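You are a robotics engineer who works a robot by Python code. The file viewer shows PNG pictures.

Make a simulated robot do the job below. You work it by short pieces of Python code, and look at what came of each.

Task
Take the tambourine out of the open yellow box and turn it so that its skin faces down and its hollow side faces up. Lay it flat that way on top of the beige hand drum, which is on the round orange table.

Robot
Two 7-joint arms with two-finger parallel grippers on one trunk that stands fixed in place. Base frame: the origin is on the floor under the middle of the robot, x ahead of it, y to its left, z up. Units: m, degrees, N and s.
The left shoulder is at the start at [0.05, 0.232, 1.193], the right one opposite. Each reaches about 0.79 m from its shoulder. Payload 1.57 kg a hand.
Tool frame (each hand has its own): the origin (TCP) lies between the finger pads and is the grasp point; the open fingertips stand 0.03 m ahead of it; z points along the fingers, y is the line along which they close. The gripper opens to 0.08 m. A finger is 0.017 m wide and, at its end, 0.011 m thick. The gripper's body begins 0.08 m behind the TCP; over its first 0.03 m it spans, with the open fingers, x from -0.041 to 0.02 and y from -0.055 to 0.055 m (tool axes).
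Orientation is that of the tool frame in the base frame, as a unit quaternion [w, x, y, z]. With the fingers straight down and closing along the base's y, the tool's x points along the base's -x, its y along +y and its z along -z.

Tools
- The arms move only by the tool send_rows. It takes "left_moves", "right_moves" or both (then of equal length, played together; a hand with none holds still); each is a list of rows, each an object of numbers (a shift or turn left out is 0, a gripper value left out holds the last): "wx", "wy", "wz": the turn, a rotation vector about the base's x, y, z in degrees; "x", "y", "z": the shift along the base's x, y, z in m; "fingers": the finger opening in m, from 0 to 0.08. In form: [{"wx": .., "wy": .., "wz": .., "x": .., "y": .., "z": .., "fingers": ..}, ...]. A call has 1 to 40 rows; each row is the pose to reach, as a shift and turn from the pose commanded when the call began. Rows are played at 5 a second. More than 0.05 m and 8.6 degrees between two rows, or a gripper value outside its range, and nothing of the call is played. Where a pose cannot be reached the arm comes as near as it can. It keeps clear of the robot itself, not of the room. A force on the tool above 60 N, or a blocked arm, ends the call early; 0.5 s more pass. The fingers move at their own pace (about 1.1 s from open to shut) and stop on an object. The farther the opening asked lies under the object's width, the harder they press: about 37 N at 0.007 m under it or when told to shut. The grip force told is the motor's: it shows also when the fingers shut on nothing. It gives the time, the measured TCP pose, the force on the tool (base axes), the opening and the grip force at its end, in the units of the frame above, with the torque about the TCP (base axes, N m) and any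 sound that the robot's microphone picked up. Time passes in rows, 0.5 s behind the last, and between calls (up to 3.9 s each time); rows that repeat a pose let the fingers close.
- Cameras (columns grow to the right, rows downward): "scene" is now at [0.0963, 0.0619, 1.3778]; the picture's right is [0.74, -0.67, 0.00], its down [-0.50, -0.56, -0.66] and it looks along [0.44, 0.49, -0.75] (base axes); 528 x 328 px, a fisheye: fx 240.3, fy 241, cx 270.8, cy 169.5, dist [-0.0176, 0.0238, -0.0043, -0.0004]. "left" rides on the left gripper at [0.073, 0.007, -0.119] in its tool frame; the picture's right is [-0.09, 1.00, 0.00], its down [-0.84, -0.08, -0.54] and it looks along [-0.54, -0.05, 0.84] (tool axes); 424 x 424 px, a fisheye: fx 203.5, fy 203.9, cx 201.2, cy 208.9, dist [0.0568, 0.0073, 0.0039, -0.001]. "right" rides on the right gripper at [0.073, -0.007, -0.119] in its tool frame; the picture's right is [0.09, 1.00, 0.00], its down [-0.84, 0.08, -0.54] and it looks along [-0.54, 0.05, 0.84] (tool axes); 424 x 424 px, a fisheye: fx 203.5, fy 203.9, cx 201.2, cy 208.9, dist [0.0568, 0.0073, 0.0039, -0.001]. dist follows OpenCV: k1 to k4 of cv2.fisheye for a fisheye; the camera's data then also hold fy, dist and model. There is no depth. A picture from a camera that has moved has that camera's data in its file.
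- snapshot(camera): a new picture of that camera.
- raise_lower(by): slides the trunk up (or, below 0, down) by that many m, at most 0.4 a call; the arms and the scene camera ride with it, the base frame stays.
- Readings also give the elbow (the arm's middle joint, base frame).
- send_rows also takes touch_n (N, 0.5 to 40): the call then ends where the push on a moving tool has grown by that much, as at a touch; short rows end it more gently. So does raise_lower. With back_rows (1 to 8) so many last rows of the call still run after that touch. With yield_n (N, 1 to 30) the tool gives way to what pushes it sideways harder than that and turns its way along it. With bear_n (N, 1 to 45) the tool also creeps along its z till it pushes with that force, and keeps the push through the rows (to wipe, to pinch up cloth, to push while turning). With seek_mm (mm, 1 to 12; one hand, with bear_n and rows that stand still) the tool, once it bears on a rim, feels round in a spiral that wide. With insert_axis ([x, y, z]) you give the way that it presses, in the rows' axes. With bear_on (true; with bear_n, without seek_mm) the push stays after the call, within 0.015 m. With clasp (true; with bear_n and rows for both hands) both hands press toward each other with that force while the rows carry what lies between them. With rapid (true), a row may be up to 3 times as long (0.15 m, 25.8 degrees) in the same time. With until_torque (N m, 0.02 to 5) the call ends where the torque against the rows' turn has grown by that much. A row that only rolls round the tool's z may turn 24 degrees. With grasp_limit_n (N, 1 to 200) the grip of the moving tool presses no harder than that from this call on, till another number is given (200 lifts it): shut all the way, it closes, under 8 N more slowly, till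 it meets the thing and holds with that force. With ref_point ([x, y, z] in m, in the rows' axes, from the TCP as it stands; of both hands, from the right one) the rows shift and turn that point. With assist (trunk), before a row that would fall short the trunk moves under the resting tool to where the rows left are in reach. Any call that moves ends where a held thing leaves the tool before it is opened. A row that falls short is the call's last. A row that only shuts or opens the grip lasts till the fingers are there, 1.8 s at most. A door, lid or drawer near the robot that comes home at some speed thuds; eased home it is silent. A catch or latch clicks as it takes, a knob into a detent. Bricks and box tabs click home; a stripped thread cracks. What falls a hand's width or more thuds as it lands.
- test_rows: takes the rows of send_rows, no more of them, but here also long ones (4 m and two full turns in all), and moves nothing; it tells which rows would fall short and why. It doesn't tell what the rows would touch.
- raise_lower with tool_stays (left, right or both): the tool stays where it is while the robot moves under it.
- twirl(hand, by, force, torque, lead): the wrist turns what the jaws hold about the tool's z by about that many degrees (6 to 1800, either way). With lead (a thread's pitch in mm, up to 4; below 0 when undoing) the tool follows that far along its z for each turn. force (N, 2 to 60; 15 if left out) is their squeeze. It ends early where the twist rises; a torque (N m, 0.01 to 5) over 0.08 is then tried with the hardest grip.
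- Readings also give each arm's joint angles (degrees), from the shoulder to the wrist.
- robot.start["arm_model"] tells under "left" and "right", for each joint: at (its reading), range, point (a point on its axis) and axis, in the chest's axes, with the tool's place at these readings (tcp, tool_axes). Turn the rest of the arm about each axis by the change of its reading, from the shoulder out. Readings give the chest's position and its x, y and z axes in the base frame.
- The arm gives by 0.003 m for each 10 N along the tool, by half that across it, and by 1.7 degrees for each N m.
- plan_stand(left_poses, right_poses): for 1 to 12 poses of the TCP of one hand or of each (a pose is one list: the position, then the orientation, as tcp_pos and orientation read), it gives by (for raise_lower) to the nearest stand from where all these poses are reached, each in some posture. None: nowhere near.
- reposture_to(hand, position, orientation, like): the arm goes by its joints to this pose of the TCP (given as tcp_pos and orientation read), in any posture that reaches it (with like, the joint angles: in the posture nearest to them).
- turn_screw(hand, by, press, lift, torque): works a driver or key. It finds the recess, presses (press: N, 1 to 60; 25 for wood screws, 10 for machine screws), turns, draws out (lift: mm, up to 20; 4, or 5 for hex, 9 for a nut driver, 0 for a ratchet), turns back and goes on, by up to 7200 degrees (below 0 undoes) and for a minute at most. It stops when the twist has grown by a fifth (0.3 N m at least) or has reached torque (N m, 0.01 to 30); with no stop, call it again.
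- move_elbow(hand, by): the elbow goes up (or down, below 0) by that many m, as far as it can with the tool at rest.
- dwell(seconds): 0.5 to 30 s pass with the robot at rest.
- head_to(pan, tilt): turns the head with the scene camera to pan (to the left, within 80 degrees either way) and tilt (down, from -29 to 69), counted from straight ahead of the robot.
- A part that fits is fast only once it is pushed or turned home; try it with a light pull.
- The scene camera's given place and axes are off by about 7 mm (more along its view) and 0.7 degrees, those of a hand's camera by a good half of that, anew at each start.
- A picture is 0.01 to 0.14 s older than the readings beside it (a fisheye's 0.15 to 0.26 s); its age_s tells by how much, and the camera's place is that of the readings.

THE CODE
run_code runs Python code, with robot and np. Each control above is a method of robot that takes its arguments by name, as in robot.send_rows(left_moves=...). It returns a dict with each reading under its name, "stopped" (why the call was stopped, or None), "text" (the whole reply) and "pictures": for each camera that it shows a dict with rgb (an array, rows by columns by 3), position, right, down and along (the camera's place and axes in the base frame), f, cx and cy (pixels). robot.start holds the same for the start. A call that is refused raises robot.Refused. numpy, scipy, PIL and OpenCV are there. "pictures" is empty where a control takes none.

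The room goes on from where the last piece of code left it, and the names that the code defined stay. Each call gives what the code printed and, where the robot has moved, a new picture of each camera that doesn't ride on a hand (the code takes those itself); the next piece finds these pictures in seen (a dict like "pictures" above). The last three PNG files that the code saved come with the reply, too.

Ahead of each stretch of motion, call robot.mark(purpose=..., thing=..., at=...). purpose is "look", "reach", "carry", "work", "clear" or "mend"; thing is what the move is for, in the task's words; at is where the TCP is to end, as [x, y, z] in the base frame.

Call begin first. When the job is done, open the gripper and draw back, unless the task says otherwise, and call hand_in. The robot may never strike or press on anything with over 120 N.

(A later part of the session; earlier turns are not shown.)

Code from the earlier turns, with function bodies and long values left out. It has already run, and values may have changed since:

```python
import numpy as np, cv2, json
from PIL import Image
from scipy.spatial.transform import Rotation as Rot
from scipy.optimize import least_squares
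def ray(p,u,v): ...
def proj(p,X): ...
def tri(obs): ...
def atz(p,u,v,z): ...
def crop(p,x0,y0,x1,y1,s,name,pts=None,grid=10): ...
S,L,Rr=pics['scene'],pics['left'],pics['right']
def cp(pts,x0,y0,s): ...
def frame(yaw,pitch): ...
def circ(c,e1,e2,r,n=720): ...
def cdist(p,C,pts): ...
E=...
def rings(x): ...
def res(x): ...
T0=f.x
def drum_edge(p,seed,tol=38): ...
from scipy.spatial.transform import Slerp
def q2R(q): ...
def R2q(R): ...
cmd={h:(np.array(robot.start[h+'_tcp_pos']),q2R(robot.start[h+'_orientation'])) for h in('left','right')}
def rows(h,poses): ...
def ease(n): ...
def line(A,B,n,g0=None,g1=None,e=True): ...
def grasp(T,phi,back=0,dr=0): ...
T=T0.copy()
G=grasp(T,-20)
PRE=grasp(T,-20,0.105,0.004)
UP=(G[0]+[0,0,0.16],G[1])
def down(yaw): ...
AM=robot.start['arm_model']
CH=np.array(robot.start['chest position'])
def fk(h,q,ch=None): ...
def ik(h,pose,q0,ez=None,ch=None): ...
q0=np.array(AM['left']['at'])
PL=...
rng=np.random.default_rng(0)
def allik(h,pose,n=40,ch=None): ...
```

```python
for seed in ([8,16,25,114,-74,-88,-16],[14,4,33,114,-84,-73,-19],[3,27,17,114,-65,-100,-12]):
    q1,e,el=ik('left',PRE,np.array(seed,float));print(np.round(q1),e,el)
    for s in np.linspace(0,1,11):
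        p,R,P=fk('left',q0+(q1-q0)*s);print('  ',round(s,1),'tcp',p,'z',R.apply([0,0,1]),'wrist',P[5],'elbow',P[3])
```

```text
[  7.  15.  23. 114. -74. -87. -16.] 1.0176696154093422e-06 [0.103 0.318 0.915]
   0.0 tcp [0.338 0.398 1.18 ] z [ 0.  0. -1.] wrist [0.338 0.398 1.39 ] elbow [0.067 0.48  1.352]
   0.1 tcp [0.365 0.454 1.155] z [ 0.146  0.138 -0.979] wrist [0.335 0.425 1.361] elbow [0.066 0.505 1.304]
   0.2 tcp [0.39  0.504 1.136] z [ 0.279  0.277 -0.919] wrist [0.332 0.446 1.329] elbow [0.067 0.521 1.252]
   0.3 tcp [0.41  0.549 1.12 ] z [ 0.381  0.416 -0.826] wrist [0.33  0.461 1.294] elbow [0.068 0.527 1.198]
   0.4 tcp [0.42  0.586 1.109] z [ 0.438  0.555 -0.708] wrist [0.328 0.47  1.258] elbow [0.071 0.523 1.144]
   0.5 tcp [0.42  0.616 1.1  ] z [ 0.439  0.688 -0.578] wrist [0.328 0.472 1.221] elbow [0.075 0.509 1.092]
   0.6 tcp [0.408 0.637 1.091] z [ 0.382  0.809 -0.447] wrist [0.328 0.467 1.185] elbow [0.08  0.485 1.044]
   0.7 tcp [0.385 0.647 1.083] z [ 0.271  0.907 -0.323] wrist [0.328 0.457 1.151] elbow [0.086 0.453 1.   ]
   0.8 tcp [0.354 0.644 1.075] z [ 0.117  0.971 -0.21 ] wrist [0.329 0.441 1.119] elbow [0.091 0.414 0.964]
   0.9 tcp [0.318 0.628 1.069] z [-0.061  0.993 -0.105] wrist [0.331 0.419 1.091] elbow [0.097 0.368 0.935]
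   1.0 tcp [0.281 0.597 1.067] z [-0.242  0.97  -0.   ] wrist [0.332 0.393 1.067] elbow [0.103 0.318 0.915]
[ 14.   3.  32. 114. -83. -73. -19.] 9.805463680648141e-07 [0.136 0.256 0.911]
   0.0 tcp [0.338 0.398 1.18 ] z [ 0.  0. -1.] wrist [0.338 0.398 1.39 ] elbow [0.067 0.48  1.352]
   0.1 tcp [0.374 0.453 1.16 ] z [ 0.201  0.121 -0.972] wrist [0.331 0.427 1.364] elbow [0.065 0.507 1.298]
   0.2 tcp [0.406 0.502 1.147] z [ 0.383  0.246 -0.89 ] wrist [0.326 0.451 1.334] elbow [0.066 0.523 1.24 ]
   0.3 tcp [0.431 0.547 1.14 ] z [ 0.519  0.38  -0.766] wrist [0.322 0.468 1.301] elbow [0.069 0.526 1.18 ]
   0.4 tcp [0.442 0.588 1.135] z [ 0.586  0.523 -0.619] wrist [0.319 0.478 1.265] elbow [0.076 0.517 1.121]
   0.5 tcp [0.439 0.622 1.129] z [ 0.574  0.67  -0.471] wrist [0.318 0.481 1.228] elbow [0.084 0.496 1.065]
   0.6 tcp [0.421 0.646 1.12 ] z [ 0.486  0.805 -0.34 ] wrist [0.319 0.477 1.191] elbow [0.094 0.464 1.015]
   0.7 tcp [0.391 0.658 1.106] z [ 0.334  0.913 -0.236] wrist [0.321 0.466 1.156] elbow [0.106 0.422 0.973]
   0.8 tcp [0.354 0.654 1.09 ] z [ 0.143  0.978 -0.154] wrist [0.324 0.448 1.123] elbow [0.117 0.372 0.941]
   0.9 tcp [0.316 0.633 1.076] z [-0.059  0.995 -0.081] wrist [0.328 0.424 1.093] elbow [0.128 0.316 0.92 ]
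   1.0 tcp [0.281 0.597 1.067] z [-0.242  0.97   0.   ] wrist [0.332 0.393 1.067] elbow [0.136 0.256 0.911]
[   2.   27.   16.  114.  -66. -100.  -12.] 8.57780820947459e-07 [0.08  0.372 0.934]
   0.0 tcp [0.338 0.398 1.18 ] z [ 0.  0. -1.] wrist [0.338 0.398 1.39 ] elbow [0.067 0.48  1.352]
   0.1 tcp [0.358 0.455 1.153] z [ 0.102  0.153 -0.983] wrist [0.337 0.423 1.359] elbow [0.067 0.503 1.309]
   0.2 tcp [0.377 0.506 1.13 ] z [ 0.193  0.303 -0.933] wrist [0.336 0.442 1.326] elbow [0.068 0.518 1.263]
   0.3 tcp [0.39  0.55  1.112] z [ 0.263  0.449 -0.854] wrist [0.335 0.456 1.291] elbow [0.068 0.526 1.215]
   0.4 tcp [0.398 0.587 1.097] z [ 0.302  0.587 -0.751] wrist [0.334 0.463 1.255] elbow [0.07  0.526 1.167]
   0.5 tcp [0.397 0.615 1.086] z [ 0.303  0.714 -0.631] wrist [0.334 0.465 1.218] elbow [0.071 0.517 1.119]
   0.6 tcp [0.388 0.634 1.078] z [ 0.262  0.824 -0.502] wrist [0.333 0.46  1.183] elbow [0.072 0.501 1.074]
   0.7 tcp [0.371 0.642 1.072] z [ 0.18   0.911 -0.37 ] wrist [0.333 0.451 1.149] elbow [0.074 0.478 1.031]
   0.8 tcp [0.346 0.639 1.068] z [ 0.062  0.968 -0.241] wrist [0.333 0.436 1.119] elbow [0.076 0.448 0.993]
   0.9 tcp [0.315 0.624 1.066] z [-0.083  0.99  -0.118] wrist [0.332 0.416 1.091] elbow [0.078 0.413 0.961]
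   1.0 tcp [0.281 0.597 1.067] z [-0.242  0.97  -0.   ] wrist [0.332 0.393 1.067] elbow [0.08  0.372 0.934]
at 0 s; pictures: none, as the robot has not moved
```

```python
a,e1,e2=frame(T[3],T[4])
P1=(np.array([0.29,0.575,1.115]),Rot.from_rotvec(-np.radians(18)*e1)*G[1])
q1,e,el=ik('left',P1,np.array([20,35,25,120,-60,-95,-20.]));print(np.round(q1),e,el)
for s in np.linspace(0,1,11):
    p,R,P=fk('left',q0+(q1-q0)*s);print('  ',round(s,1),'tcp',p,'tips',p+R.apply([0,.055,.03]),p+R.apply([0,-.055,.03]),'cam',p+R.apply([.073,0,-.119]),'elbow',P[3])
```

```text
[  22.   25.   18.  120.  -61. -111.  -34.] 1.7451186874440983e-05 [0.164 0.363 0.954]
   0.0 tcp [0.338 0.398 1.18 ] tips [0.338 0.453 1.15 ] [0.338 0.343 1.15 ] cam [0.265 0.398 1.299] elbow [0.067 0.48  1.352]
   0.1 tcp [0.354 0.452 1.162] tips [0.362 0.511 1.141] [0.354 0.402 1.123] cam [0.269 0.441 1.271] elbow [0.063 0.503 1.309]
   0.2 tcp [0.371 0.499 1.148] tips [0.383 0.56  1.138] [0.373 0.456 1.102] cam [0.274 0.476 1.245] elbow [0.063 0.519 1.262]
   0.3 tcp [0.386 0.539 1.139] tips [0.399 0.601 1.14 ] [0.391 0.504 1.088] cam [0.28  0.503 1.223] elbow [0.066 0.526 1.214]
   0.4 tcp [0.395 0.572 1.135] tips [0.407 0.632 1.146] [0.405 0.545 1.079] cam [0.284 0.521 1.203] elbow [0.073 0.525 1.166]
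   0.5 tcp [0.398 0.596 1.134] tips [0.405 0.655 1.154] [0.413 0.578 1.076] cam [0.286 0.531 1.186] elbow [0.084 0.516 1.119]
   0.6 tcp [0.392 0.612 1.133] tips [0.392 0.668 1.161] [0.411 0.603 1.074] cam [0.284 0.531 1.172] elbow [0.097 0.499 1.075]
   0.7 tcp [0.376 0.619 1.132] tips [0.37  0.672 1.165] [0.398 0.619 1.073] cam [0.279 0.522 1.158] elbow [0.112 0.474 1.036]
   0.8 tcp [0.353 0.616 1.129] tips [0.338 0.664 1.166] [0.375 0.623 1.071] cam [0.271 0.504 1.146] elbow [0.129 0.443 1.002]
   0.9 tcp [0.324 0.601 1.123] tips [0.301 0.645 1.162] [0.343 0.614 1.065] cam [0.262 0.477 1.136] elbow [0.147 0.405 0.974]
   1.0 tcp [0.29  0.575 1.115] tips [0.261 0.614 1.155] [0.305 0.592 1.057] cam [0.253 0.441 1.128] elbow [0.164 0.363 0.954]
at 0 s; pictures: none, as the robot has not moved
```

```python
q1,e,el=ik('left',P1,np.array([30,14,24,120,-72,-98,-38.]));print(np.round(q1),e,el)
pts=np.array([(lambda p,R,P:p+R.apply([0,-.055,.03]))(*fk('left',q0+(q1-q0)*s)) for s in np.linspace(0,1,21)]);print(pts[:,1].max(),pts[:,2].min())
assert pts[:,1].max()<0.645 and pts[:,2].min()>1.05
robot.mark(purpose='reach',thing='tambourine',at=[float(v) for v in P1[0]])
r=robot.reposture_to(hand='left',position=[float(v) for v in P1[0]],orientation=R2q(P1[1]),like=[float(v) for v in q1])
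print(r['text']);cmd['left']=P1
def snap(c,name=None,s=2):
    p=robot.snapshot(camera=c)['pictures'][c]
    if name: im=Image.fromarray(p['rgb']);im.resize((im.width*s,im.height*s),Image.LANCZOS).save(name)
    return p
L1=snap('left','a.png',3);S1=snap('scene','b.png',3)
```

```text
[ 27.  12.  25. 120. -70. -98. -40.] 2.9943913016003636e-06 [0.195 0.303 0.946]
0.6306535444261656 1.056575956252575
Traceback (most recent call last):
  File "code11", line 6, in <module>
    r=robot.reposture_to(hand='left',position=[float(v) for v in P1[0]],orientation=R2q(P1[1]),like=[float(v) for v in q1])
Refused: it found no way there; nothing moved
at 0 s; pictures: scene
```

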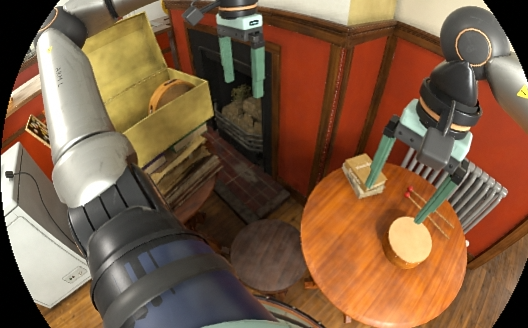

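```python
t=robot.test_rows(left_moves=rows('left',[P1,PRE,G,UP]));print({k:v for k,v in t.items() if k!='pictures'})
t=robot.plan_stand(left_poses=[[float(v) for v in P[0]]+R2q(P[1]) for P in (P1,PRE,G,UP,PL)]);print(t['text'])
for seed in ([14,3,32,114,-83,-73,-19],[7,15,23,114,-74,-87,-16]):
  for pos,pit in (([0.29,0.60,1.10],8),([0.285,0.61,1.11],5),([0.285,0.61,1.12],0)):
    P=(np.array(pos),Rot.from_rotvec(-np.radians(pit)*e1)*G[1])
    q,e,el=ik('left',P,np.array(seed,float))
    pts=np.array([(lambda p,R,P:p+R.apply([0,-.055,.03]))(*fk('left',q0+(q-q0)*s)) for s in np.linspace(0,1,21)])
    print(pos,pit,np.round(q),el,pts[pts[:,1].argmax()],pts[:,2].min())
```

```text
{'stopped': None, 'text': 'every row is in reach', 'every row is in reach': ''}
by: -0.1
[0.29, 0.6, 1.1] 8 [ 24.   4.  33. 116. -77. -78. -33.] [0.184 0.264 0.932] [0.399 0.665 1.082] 1.0446445957762973
[0.285, 0.61, 1.11] 5 [ 23.   6.  33. 116. -77. -76. -32.] [0.178 0.274 0.93 ] [0.395 0.674 1.092] 1.0558988138430547
[0.285, 0.61, 1.12] 0 [ 21.   7.  32. 116. -80. -74. -29.] [0.169 0.278 0.927] [0.395 0.678 1.097] 1.0683168343288187
[0.29, 0.6, 1.1] 8 [ 17.  17.  24. 116. -69. -92. -28.] [0.149 0.325 0.93 ] [0.391 0.653 1.061] 1.0446445995074973
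[0.285, 0.61, 1.11] 5 [ 16.  19.  25. 116. -69. -90. -28.] [0.142 0.334 0.931] [0.368 0.663 1.067] 1.0558988195272387
[0.285, 0.61, 1.12] 0 [ 14.  20.  24. 116. -71. -88. -25.] [0.133 0.339 0.93 ] [0.367 0.668 1.074] 1.0683168376481957
at 0 s; pictures: scene
```

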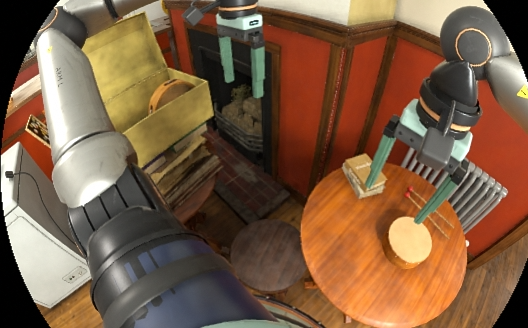

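```python
def snap(c,name=None,s=2):
    p=robot.snapshot(camera=c)['pictures'][c]
    if name: im=Image.fromarray(p['rgb']);im.resize((im.width*s,im.height*s),Image.LANCZOS).save(name)
    return p
ok=False
for pos,pit,seed in (([0.288,0.595,1.11],6,[20,10,28,117,-75,-84,-30]),([0.288,0.595,1.11],6,[24,3,33,117,-79,-76,-33]),([0.288,0.595,1.11],6,[14,22,22,117,-68,-95,-26])):
    P1=(np.array(pos),Rot.from_rotvec(-np.radians(pit)*e1)*G[1])
    q1,e,el=ik('left',P1,np.array(seed,float));print(np.round(q1),el)
    robot.mark(purpose='reach',thing='tambourine',at=pos)
    try:
        r=robot.reposture_to(hand='left',position=pos,orientation=R2q(P1[1]),like=[float(v) for v in q1])
        print(r['text']);cmd['left']=P1;ok=True;break
    except robot.Refused as ex_: print('refused',ex_)
if ok: L1=snap('left','a.png',3);S1=snap('scene','b.png',3)
```

```text
[ 20.  10.  28. 117. -75. -84. -31.] [0.166 0.292 0.928]
refused it found no way there; nothing moved
[ 24.   3.  32. 117. -80. -76. -33.] [0.185 0.258 0.932]
refused it found no way there; nothing moved
[ 15.  21.  21. 117. -68. -96. -27.] [0.138 0.345 0.934]
refused it found no way there; nothing moved
at 0 s; pictures: scene
```

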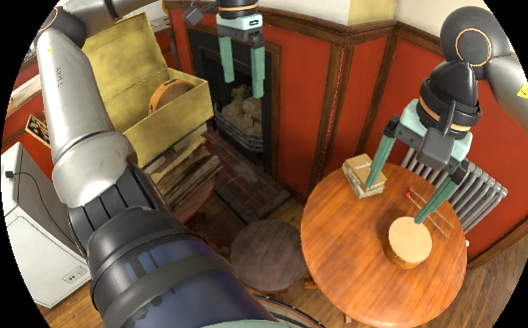

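```python
def segd(x,A,B):
    t=np.clip((x-A)@(B-A)/((B-A)@(B-A)),0,1);return np.linalg.norm(A+t*(B-A)-x)
def pathinfo(qa,qb,n=21):
    pa=fk('left',qa)[0];pb=fk('left',qb)[0];dev=[];cam=[];zs=[];ys=[]
    for s in np.linspace(0,1,n):
        p,R,P=fk('left',qa+(qb-qa)*s);dev.append(segd(p,pa,pb));cam.append(segd(p+R.apply([.08,0.007,-.13]),P[4],P[5]));zs.append(p[2]);ys.append(p[1])
    return dict(dev=round(max(dev),3),cam0=round(cam[0],3),cammin=round(min(cam),3),sink=round(min(pa[2],pb[2])-min(zs),3),ymax=round(max(ys),3))
print(pathinfo(q0,q1))
for pos,pit,yw in (([0.31,0.55,1.12],15,-15),([0.33,0.55,1.12],15,-30),([0.33,0.52,1.13],25,-30),([0.32,0.56,1.14],5,-20),([0.35,0.52,1.12],30,-45)):
    P=(np.array(pos),Rot.from_euler('z',yw,degrees=True)*Rot.from_rotvec(-np.radians(pit)*e1)*G[1])
    for seed in ([20,10,28,117,-75,-84,-30],[0,45,15,125,-45,-100,-10]):
        q,e,el=ik('left',P,np.array(seed,float));print(pos,pit,yw,np.round(q),round(e,3),el,pathinfo(q0,q))
```

```text
{'dev': np.float64(0.126), 'cam0': np.float64(0.075), 'cammin': np.float64(0.072), 'sink': np.float64(0.0), 'ymax': np.float64(0.637)}
[0.31, 0.55, 1.12] 15 -15 [ 23.   6.  24. 130. -63. -90. -47.] 0.0 [0.178 0.273 0.93 ] {'dev': np.float64(0.132), 'cam0': np.float64(0.075), 'cammin': np.float64(0.074), 'sink': np.float64(0.0), 'ymax': np.float64(0.576)}
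[0.31, 0.55, 1.12] 15 -15 [  13.   35.   12.  130.  -45. -115.  -28.] 0.0 [0.121 0.406 0.965] {'dev': np.float64(0.082), 'cam0': np.float64(0.075), 'cammin': np.float64(0.057), 'sink': np.float64(0.013), 'ymax': np.float64(0.574)}
[0.33, 0.55, 1.12] 15 -30 [ 17.  11.  27. 136. -43. -88. -52.] 0.0 [0.152 0.295 0.923] {'dev': np.float64(0.112), 'cam0': np.float64(0.075), 'cammin': np.float64(0.074), 'sink': np.float64(0.0), 'ymax': np.float64(0.554)}
[0.33, 0.55, 1.12] 15 -30 [   3.   42.   18.  136.  -25. -108.  -23.] 0.0 [0.081 0.434 0.98 ] {'dev': np.float64(0.07), 'cam0': np.float64(0.075), 'cammin': np.float64(0.062), 'sink': np.float64(0.024), 'ymax': np.float64(0.551)}
[0.33, 0.52, 1.13] 25 -30 [  29.    7.   24.  136.  -48. -102.  -63.] 0.0 [0.208 0.278 0.948] {'dev': np.float64(0.105), 'cam0': np.float64(0.075), 'cammin': np.float64(0.07), 'sink': np.float64(0.0), 'ymax': np.float64(0.538)}
[0.33, 0.52, 1.13] 25 -30 [  23.   25.   17.  136.  -36. -115.  -48.] 0.0 [0.169 0.362 0.956] {'dev': np.float64(0.076), 'cam0': np.float64(0.075), 'cammin': np.float64(0.062), 'sink': np.float64(0.011), 'ymax': np.float64(0.535)}
[0.32, 0.56, 1.14] 5 -20 [ 17.  10.  23. 131. -59. -81. -43.] 0.0 [0.149 0.293 0.922] {'dev': np.float64(0.129), 'cam0': np.float64(0.075), 'cammin': np.float64(0.075), 'sink': np.float64(0.016), 'ymax': np.float64(0.573)}
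[0.32, 0.56, 1.14] 5 -20 [   5.   44.   11.  131.  -41. -109.  -20.] 0.0 [0.088 0.44  0.986] {'dev': np.float64(0.08), 'cam0': np.float64(0.075), 'cammin': np.float64(0.06), 'sink': np.float64(0.035), 'ymax': np.float64(0.575)}
[0.35, 0.52, 1.12] 30 -45 [  29.   12.   30.  138.  -27. -107.  -69.] 0.0 [0.204 0.302 0.951] {'dev': np.float64(0.079), 'cam0': np.float64(0.075), 'cammin': np.float64(0.068), 'sink': np.float64(0.0), 'ymax': np.float64(0.528)}
[0.35, 0.52, 1.12] 30 -45 [  18.   32.   25.  138.  -10. -115.  -45.] 0.0 [0.142 0.396 0.965] {'dev': np.float64(0.048), 'cam0': np.float64(0.075), 'cammin': np.float64(0.062), 'sink': np.float64(0.001), 'ymax': np.float64(0.521)}
at 0 s; pictures: none, as the robot has not moved
```

```python
ok=False
for pos,pit,yw in (([0.315,0.56,1.13],8,-16),([0.33,0.55,1.14],12,-28)):
    P1=(np.array(pos),Rot.from_euler('z',yw,degrees=True)*Rot.from_rotvec(-np.radians(pit)*e1)*G[1])
    q1,e,el=ik('left',P1,np.array([20,12,28,117,-72,-84,-30.]));print(np.round(q1),el,pathinfo(q0,q1))
    robot.mark(purpose='reach',thing='tambourine',at=pos)
    try:
        r=robot.reposture_to(hand='left',position=pos,orientation=R2q(P1[1]),like=[float(v) for v in q1])
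        print(r['text']);cmd['left']=P1;ok=True;break
    except robot.Refused as ex_: print('refused',ex_)
if ok: L1=snap('left','a.png',3);S1=snap('scene','b.png',3)
```

```text
[ 18.  10.  23. 129. -62. -85. -42.] [0.158 0.29  0.924] {'dev': np.float64(0.129), 'cam0': np.float64(0.075), 'cammin': np.float64(0.075), 'sink': np.float64(0.005), 'ymax': np.float64(0.581)}
time_s: 2.5
left_tcp_pos: [0.3148, 0.5604, 1.1301]
left_orientation: [0.128, -0.117, 0.746, 0.643]
left_ft_force: [-0.1, 0.0, 0.0]
left_wrist_torque: [0.0, -0.01, -0.02]
left_finger_gap: 0.08
left_grip_force: 0.0
left_joint angles: [-18.9, 120.0, -3.4, 129.2, 40.6, -114.3, 65.8]
left_elbow: [0.1154, 0.4887, 1.3275]
right_tcp_pos: [0.3413, 0.0595, 1.1426]
right_orientation: [-0.001, 0.0, 1.0, 0.001]
right_ft_force: [-0.4, 0.0, -0.1]
right_wrist_torque: [0.0, -0.06, -0.03]
right_finger_gap: 0.0799
right_grip_force: 0.1
right_joint angles: [108.9, 1.1, -79.2, 88.4, -71.0, 101.0, -89.1]
right_elbow: [0.3294, -0.2165, 1.2904]
trunk travel left (down, up): [-0.361, 0.081]
chest position: [-0.0005, 0.0001, 1.1924]
chest axes: [[1.0, 0.0, 0.0001], [0.0, 1.0, 0.0], [-0.0001, 0.0, 1.0]]
head pan, tilt: [47.7, 48.6]
at 3 s; pictures: scene, a.png, b.png
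```

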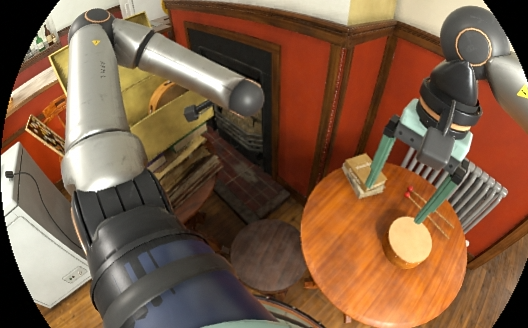

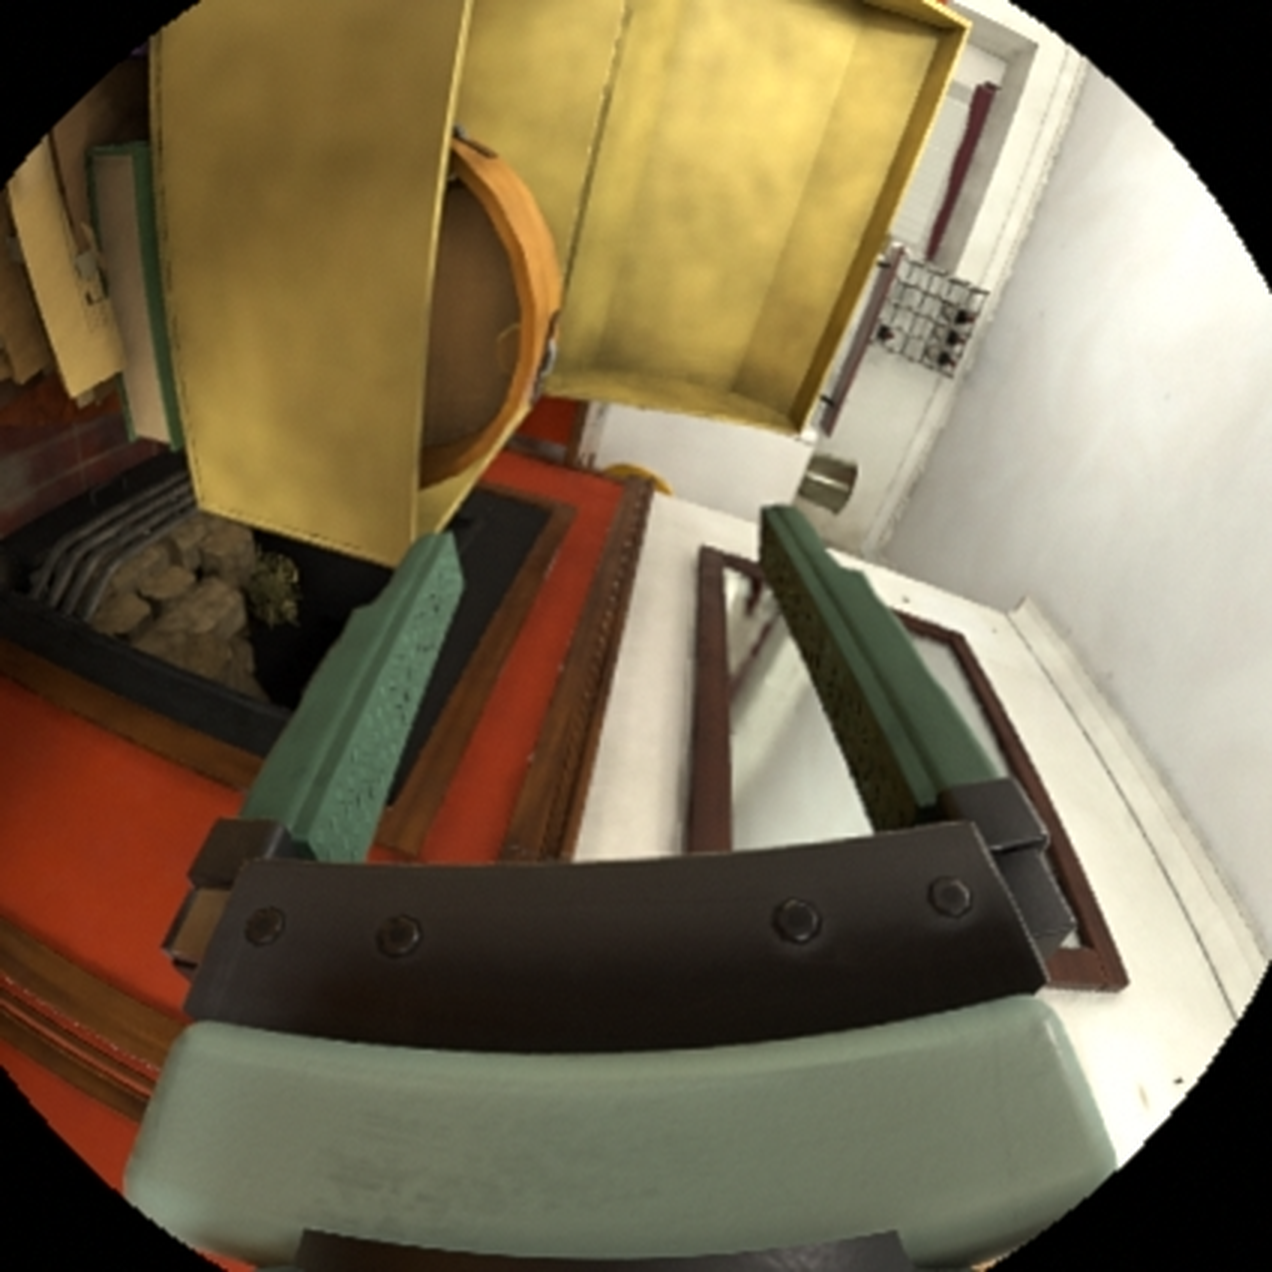

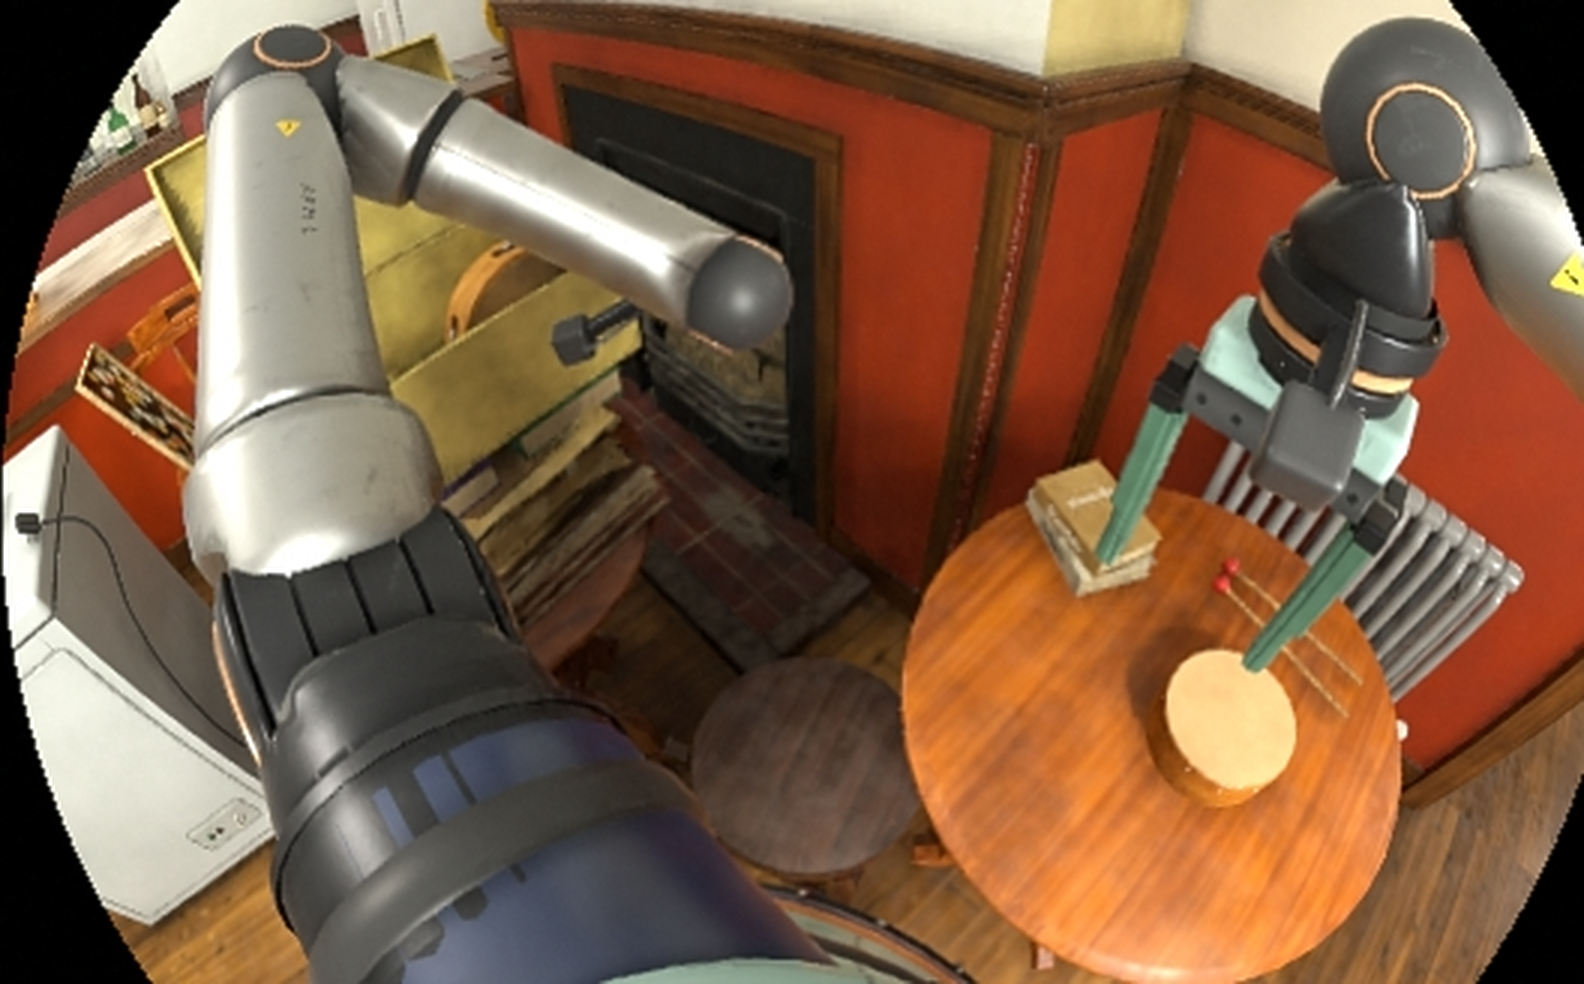

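```python
crop(L1,125,35,200,170,9,'a.png',grid=5)
r=rings(T0)
crop(L1,125,35,200,170,9,'b.png',pts=[(proj(L1,r[k][::4]),(0,0,255)) for k in ['fi','fo','bo']],grid=5)
print({k:v for k,v in L1.items() if k!='rgb'})
print('corner bot',tri([(S,213.3,114.5),(L,334,155.5),(L1,198/3-.5,508/3-.5)]),tri([(L,334,155.5),(L1,198/3-.5,508/3-.5)]))
```

```text
{'position': array([0.239, 0.444, 1.129]), 'right': array([-0.252,  0.147,  0.957]), 'down': array([ 0.791, -0.539,  0.291]), 'along': array([0.558, 0.83 , 0.02 ]), 'f': 203.5, 'cx': 201.2, 'cy': 208.9, 'fy': 203.9, 'dist': array([ 0.057,  0.007,  0.004, -0.001]), 'model': 'fisheye', 'age_s': 0.17}
corner bot (array([0.404, 0.691, 0.902]), [0.0039, 0.002, 0.0036]) (array([0.409, 0.697, 0.894]), [0.0017, 0.0017])
at 3 s; pictures: a.png, b.png
```

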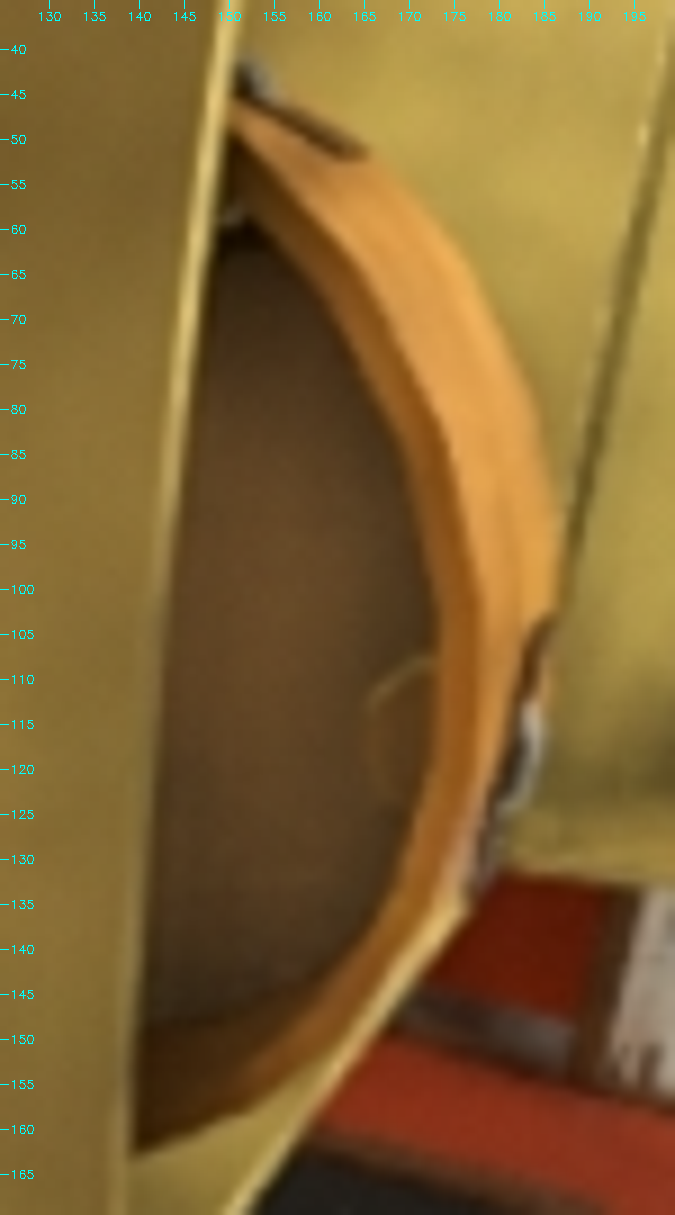

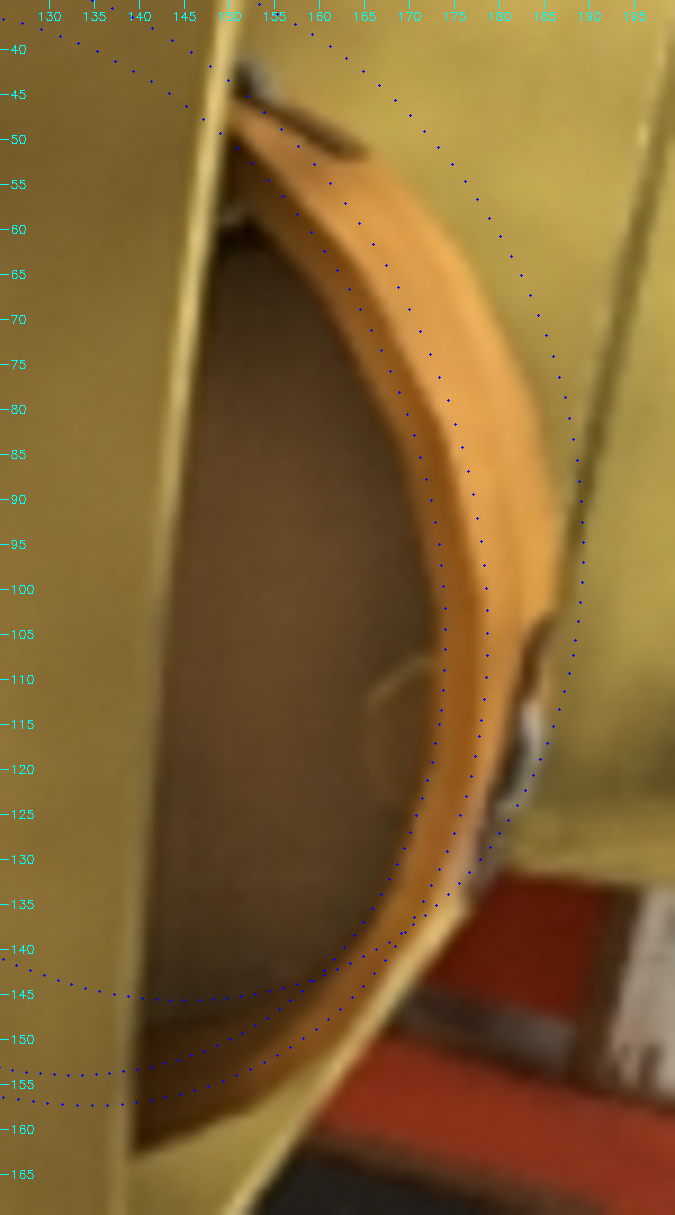

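```python
def toolpts(pose,X): return pose[0]+pose[1].apply(np.atleast_2d(X))
def finger_model(g):
    P=[]
    for s in(1,-1):
        for x in(.0085,-.0085):
            P+= [[x,s*g/2,z] for z in np.linspace(-.08,.03,56)]
            P+= [[x,s*(g/2+y),.03] for y in np.linspace(0,.011,12)]
        P+= [[x,s*g/2,.03] for x in np.linspace(-.0085,.0085,18)]
    return np.array(P)
pose1=(np.array([0.3148,0.5604,1.1301]),q2R([0.128,-0.117,0.746,0.643]))
pose0=(np.array(robot.start['left_tcp_pos']),q2R(robot.start['left_orientation']))
for ps,p in((pose0,L),(pose1,L1)): print(ps[1].inv().apply(p['position']-ps[0]).round(4).tolist(),ps[1].inv().apply(p['along']).round(4).tolist())
crop(L,60,150,360,300,5,'a.png',pts=[(proj(L,toolpts(pose0,finger_model(.08))),(0,0,255))])
crop(L1,60,150,360,300,5,'b.png',pts=[(proj(L1,toolpts(pose1,finger_model(.08))),(255,0,255))])
```

```text
[0.0735, 0.007, -0.1197] [-0.5381, -0.0496, 0.8414]
[0.0731, 0.0073, -0.1181] [-0.5395, -0.0498, 0.8405]
at 3 s; pictures: a.png, b.png
```

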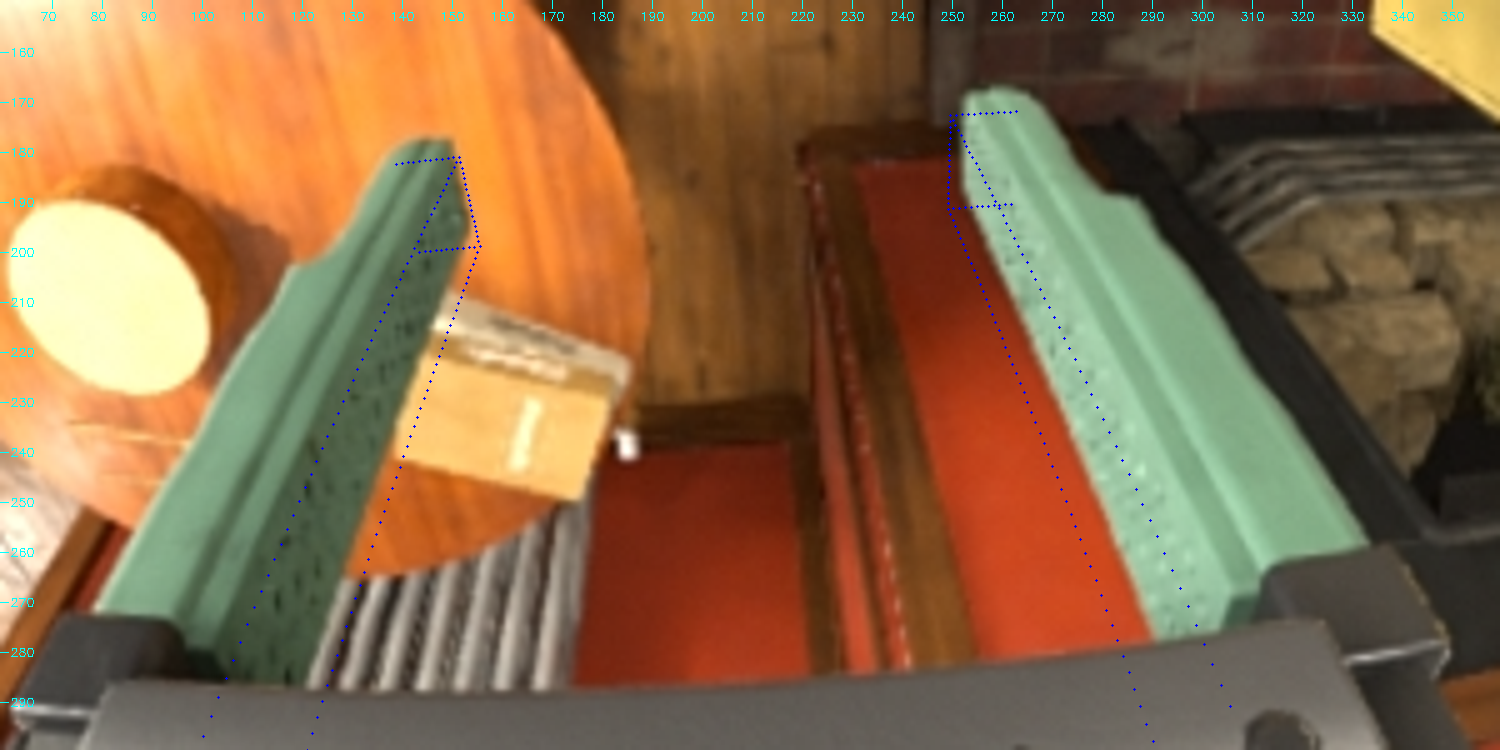

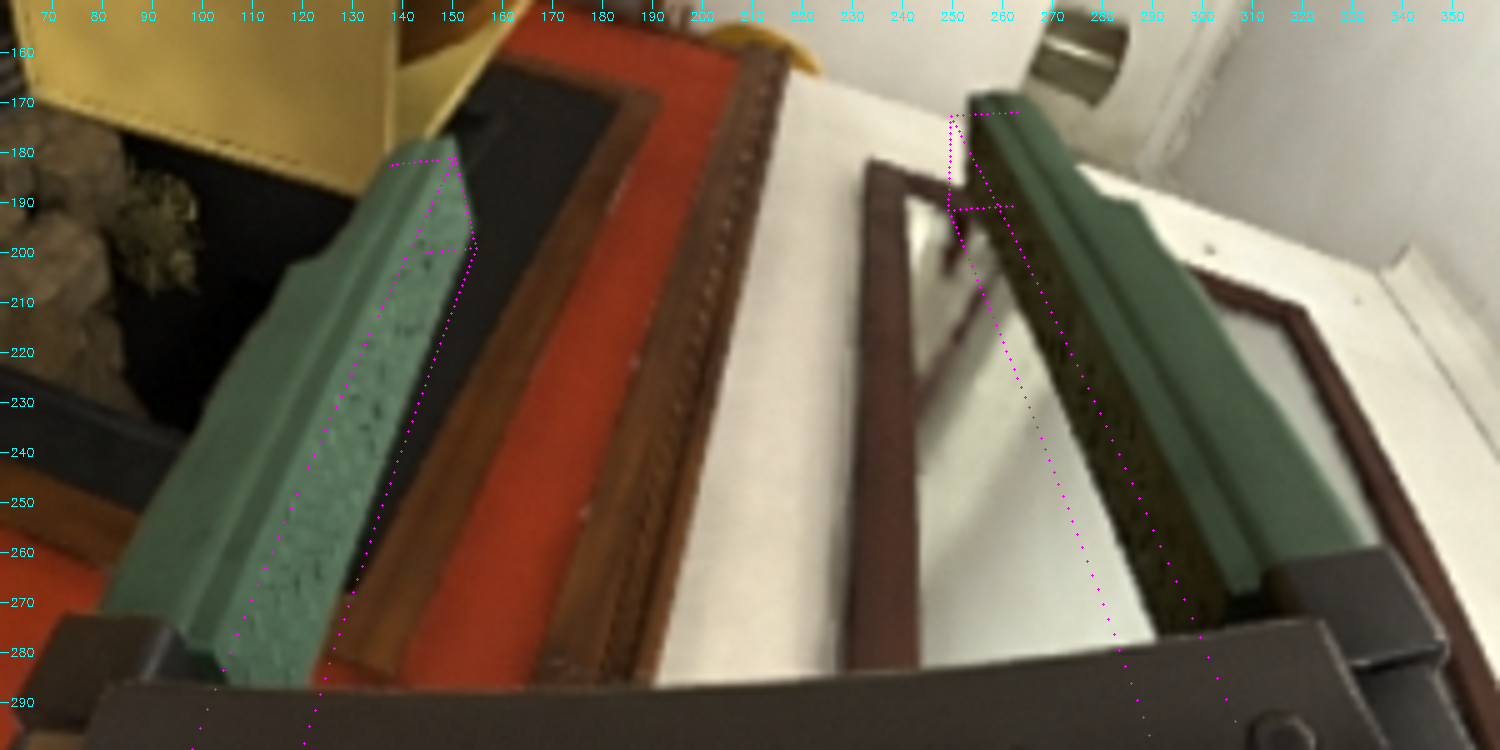

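```python
def adj(p,d):
    M=np.c_[p['right'],p['down'],p['along']];M2=M@Rot.from_rotvec(d[3:6]).as_matrix()
    q=dict(p);q['position']=np.array(p['position'])+M@d[:3];q['right'],q['down'],q['along']=M2.T;return q
E1=[(L1,'fo',cp([(290,185),(350,260),(400,345),(450,450),(478,570),(482,660),(472,780),(450,860),(300,1078),(240,1115),(160,1148)],125,35,9)),
    (L1,'fi',cp([(270,240),(325,305),(370,385),(408,470),(435,590),(440,660),(430,770),(395,880),(355,950),(310,1000)],125,35,9)),
    (L1,'bo',cp([(400,180),(460,248),(500,325),(538,410),(556,520),(560,590)],125,35,9))]
BOXE=[(L1,cp([(228,20),(205,200),(182,400),(160,600),(143,800),(130,1000),(120,1190)],125,35,9)),
      (L,cp([(147,50),(150,250),(147,450),(135,680),(112,930),(85,1120)],370,50,10)),
      (S,cp([(40,697),(200,597),(355,497),(590,357),(800,228)],140,70,14))]
PTS=[[(S,213.3,114.5),(L,334,155.5),(L1,65.5,169)],[(S,207,80.5),(L,374,182.5)],[(S,164,84.5),(L,421,109.5),(L1,185,103)],[(S,151,104.5),(L,403,66),(L1,163.5,52)]]
TIPS=np.array([[.0085,-.04,.03],[-.0085,-.04,.03],[.0085,.04,.03],[-.0085,.04,.03]]);TIPuv=np.array([[150,177],[154.5,194],[253,168],[253,187]])
def cams(x,p): return adj(p,x[8:14]) if p is S else adj(p,x[14:20])
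def boxline(x): return np.array([0.28,x[20],x[21]])+np.outer(np.linspace(-.3,.16,100),[np.cos(x[22]),np.sin(x[22]),0])
EE=E+E1
def res(x):
    r=rings(x);o=[cdist(cams(x,p),r[k],pts)/.5 for p,k,pts in EE]
    o+=[cdist(cams(x,p),boxline(x),pts)/.5 for p,pts in BOXE]
    for ob in PTS:
        ob=[(cams(x,p),u,v) for p,u,v in ob];X,_=tri(ob);o+=[(proj(p,X)[0]-[u,v])/.8 for p,u,v in ob]
    o.append(((proj(cams(x,L1),toolpts(pose1,TIPS))-TIPuv)/1.5).ravel())
    o+=[x[8:11]/.006,x[11:14]/.01,x[14:17]/.0035,x[17:20]/.006]
    return np.concatenate(o)
f=least_squares(res,np.r_[T0,np.zeros(12),.685,1.03,.15],x_scale=.01)
np.set_printoptions(precision=4);X=f.x
sd=np.sqrt(np.diag(np.linalg.inv(f.jac.T@f.jac)))
print('ring',X[:8],np.degrees(X[3:5]),'\nsd',sd[:8],'\nS',X[8:14],'\nL',X[14:20],'\nbox',X[20:],np.degrees(X[22]),sd[20:],np.std(f.fun))
a,e1,e2=frame(X[3],X[4])
for ob in PTS:
    P,_=tri([(cams(X,p),u,v) for p,u,v in ob]);d=P-X[:3];print(P,'ang',np.degrees(np.arctan2(d@e1,d@e2)),'r',np.hypot(d@e1,d@e2),'depth',d@a)
r=rings(X);p=cams(X,L1)
crop(L1,125,35,200,170,9,'b.png',pts=[(proj(p,r[k][::4]),(0,0,255)) for k in r]+[(proj(p,boxline(X)),(255,0,0))],grid=5)
```

```text
ring [0.2973 0.697  0.9827 0.1659 0.006  0.0903 0.0061 0.0425] [9.5077 0.3415] 
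sd [0.0009 0.0035 0.002  0.0102 0.0209 0.0013 0.0002 0.002 ] 
S [ 0.0042 -0.0013 -0.0025 -0.0035  0.0058  0.0151] 
L [-0.0005  0.0024  0.0029 -0.0065 -0.0032  0.0047] 
box [0.6796 1.0308 0.1503] 8.613706619289504 [0.0033 0.0017 0.0075] 0.7519547629308722
[0.415  0.6954 0.8952] ang 127.03643193895236 r 0.14509792233105884 depth -0.0215198196584175
[0.4167 0.6998 1.0307] ang 67.89839203260183 r 0.12761894354536873 depth -0.016658148177497993
[0.2778 0.7136 1.0747] ang -10.165929988814906 r 0.09335385675558291 depth 0.020180764832234604
[0.2199 0.7053 1.0365] ang -54.42951645018312 r 0.09217702044563005 depth 0.02132577004370197
at 3 s; pictures: b.png
```

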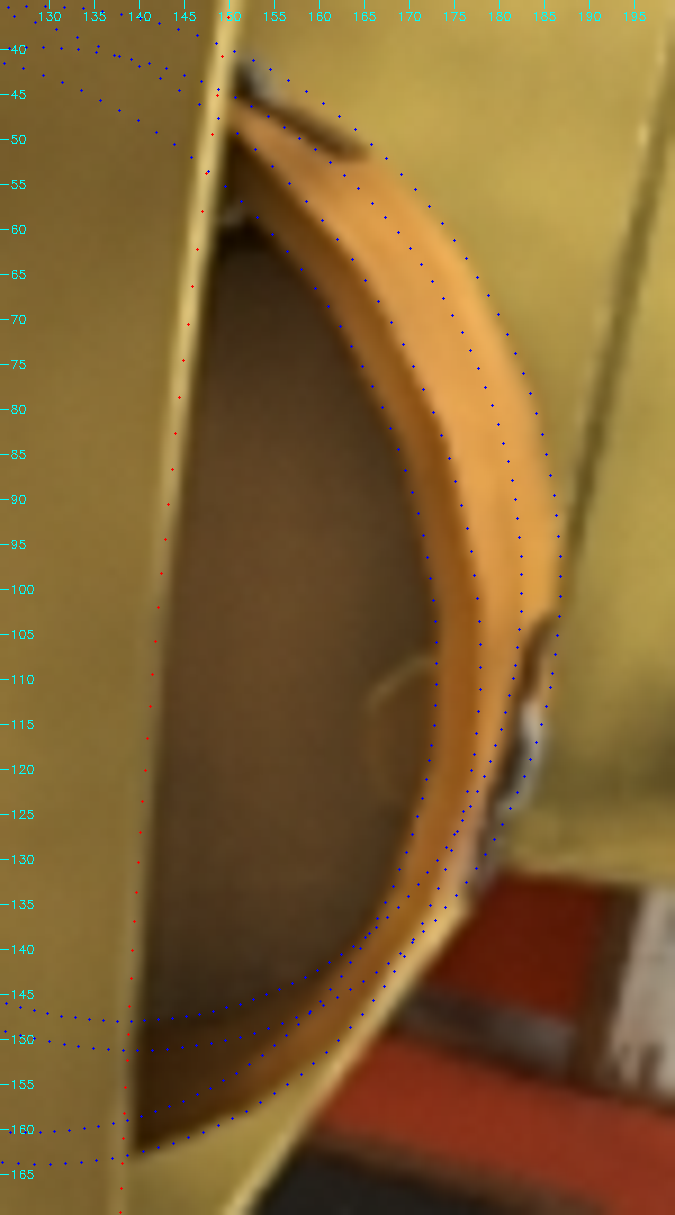

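```python
T=X[:8].copy();T[4]=0;T[3]=np.radians(9.2);a,e1,e2=frame(T[3],T[4])
G=grasp(T,-18);PRE=grasp(T,-18,0.065);UP=(G[0]+[0,0,0.155],G[1])
print(G[0],PRE[0])
RA=(np.array([0.34,-0.25,1.14]),cmd['right'][1])
def test(ps,nr=3):
    t=robot.test_rows(left_moves=rows('left',ps),right_moves=rows('right',[cmd['right']]*nr+[RA]*(len(ps)-nr)));return t['text']
print(test([PRE,G,UP]))
for yaw in(20,60):
  Rd=down(yaw);PL=(np.array([0.575,-0.039,0.81])+Rd.apply([0,0.087,0]),Rd);AB=(PL[0]+[0,0,.06],Rd)
  sl=Slerp([0,1],Rot.concatenate([G[1],Rd]))
  for mids in ([([0.33,0.58,1.17],.3),([0.33,0.47,0.95],1)],[([0.30,0.58,1.17],.3),([0.28,0.45,0.88],1)],[([0.33,0.58,1.17],.3),([0.40,0.45,0.87],1)],[([0.35,0.58,1.17],.3),([0.48,0.40,0.87],1)]):
    print(yaw,mids,test([PRE,G,UP]+[(np.array(p),sl(s)) for p,s in mids]+[AB,PL]))
```

```text
[0.2707 0.6927 1.0657] [0.2811 0.6285 1.0657]
every row is in reach
20 [([0.33, 0.58, 1.17], 0.3), ([0.33, 0.47, 0.95], 1)] every row is in reach
20 [([0.3, 0.58, 1.17], 0.3), ([0.28, 0.45, 0.88], 1)] every row is in reach
20 [([0.33, 0.58, 1.17], 0.3), ([0.4, 0.45, 0.87], 1)] left hand would fall short: row 6, 7 (row 6: joint 1, 2 at its end (1 is at the shoulder); short by 0.242 m and 0.0 degrees; another posture of the arm reaches the last pose; with assist the robot looks for a place from which the rows are in reach)
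20 [([0.35, 0.58, 1.17], 0.3), ([0.48, 0.4, 0.87], 1)] left hand would fall short: row 6, 7 (row 6: joint 1, 2 at its end (1 is at the shoulder); short by 0.296 m and 0.0 degrees; another posture of the arm reaches the last pose; with assist the robot looks for a place from which the rows are in reach)
60 [([0.33, 0.58, 1.17], 0.3), ([0.33, 0.47, 0.95], 1)] every row is in reach
60 [([0.3, 0.58, 1.17], 0.3), ([0.28, 0.45, 0.88], 1)] every row is in reach
60 [([0.33, 0.58, 1.17], 0.3), ([0.4, 0.45, 0.87], 1)] left hand would fall short: row 6, 7 (row 6: joint 1, 2 at its end (1 is at the shoulder); short by 0.249 m and 0.0 degrees; another posture of the arm reaches the last pose; with assist the robot looks for a place from which the rows are in reach)
60 [([0.35, 0.58, 1.17], 0.3), ([0.48, 0.4, 0.87], 1)] left hand would fall short: row 6, 7 (row 6: joint 1, 2 at its end (1 is at the shoulder); short by 0.307 m and 0.0 degrees; another posture of the arm reaches the last pose; with assist the robot looks for a place from which the rows are in reach)
at 3 s; pictures: scene
```

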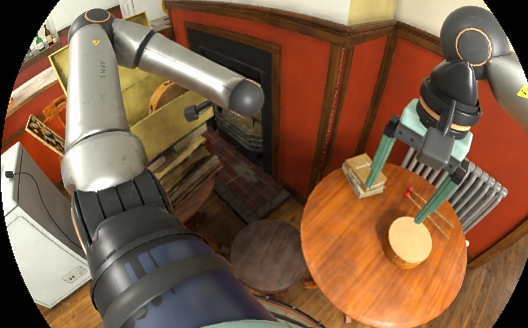

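```python
def go(left=None,right=None,**kw):
    k={}
    if left is not None:k['left_moves']=rows('left',left)
    if right is not None:k['right_moves']=rows('right',right)
    r=robot.send_rows(**k,**kw)
    for h,ps in(('left',left),('right',right)):
        if ps is not None: cmd[h]=ps[-1][:2] if not r['stopped'] else (np.array(r[h+'_tcp_pos']),q2R(r[h+'_orientation']))
    print(r['text']);return r
def meas(r,h='left'): return (np.array(r[h+'_tcp_pos']),q2R(r[h+'_orientation']))
ps=line(cmd['left'],PRE,7);ps=[(p,R,max(0.02,0.08-0.02*(i+1))) for i,(p,R,_) in enumerate(ps)]
print(robot.test_rows(left_moves=rows('left',ps))['text'])
robot.mark(purpose='reach',thing='tambourine',at=[float(v) for v in G[0]])
r=go(ps);pose2=meas(r);print(pose2[0]-PRE[0],(pose2[1]*PRE[1].inv()).as_rotvec(degrees=True))
L2=snap('left','a.png',3)
rr=rings(X);p=cams(X,L2)
crop(L2,130,50,260,250,6,'b.png',pts=[(proj(p,rr[k][::4]),(0,0,255)) for k in rr]+[(proj(p,boxline(X)),(255,0,0))])
```

```text
every row is in reach
time_s: 4.4
left_tcp_pos: [0.2815, 0.6297, 1.0646]
left_orientation: [0.055, -0.168, 0.688, 0.704]
left_ft_force: [0.3, 0.0, 0.4]
left_wrist_torque: [0.02, 0.04, -0.02]
left_finger_gap: 0.0196
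left_grip_force: 0.1
left_joint angles: [-41.2, 128.7, -11.3, 113.8, 47.5, -105.4, 85.1]
left_elbow: [0.1822, 0.4668, 1.3165]
right_tcp_pos: [0.3413, 0.0595, 1.1426]
right_orientation: [-0.001, 0.0, 1.0, 0.001]
right_ft_force: [0.0, -0.6, 0.0]
right_wrist_torque: [0.01, 0.0, -0.02]
right_finger_gap: 0.0799
right_grip_force: 0.0
right_joint angles: [108.9, 1.1, -79.2, 88.5, -71.1, 101.0, -89.1]
right_elbow: [0.3294, -0.2165, 1.2904]
left joints allow a turn about the tool's z of: [260.0, -100.0]
trunk travel left (down, up): [-0.361, 0.081]
chest position: [-0.0005, 0.0, 1.193]
chest axes: [[1.0, 0.0, 0.0001], [0.0, 1.0, 0.0001], [-0.0001, -0.0001, 1.0]]
head pan, tilt: [47.7, 48.6]
[ 0.0004  0.0012 -0.0011] [-0.1351 -0.2139  0.0554]
at 4 s; pictures: scene, a.png, b.png
```

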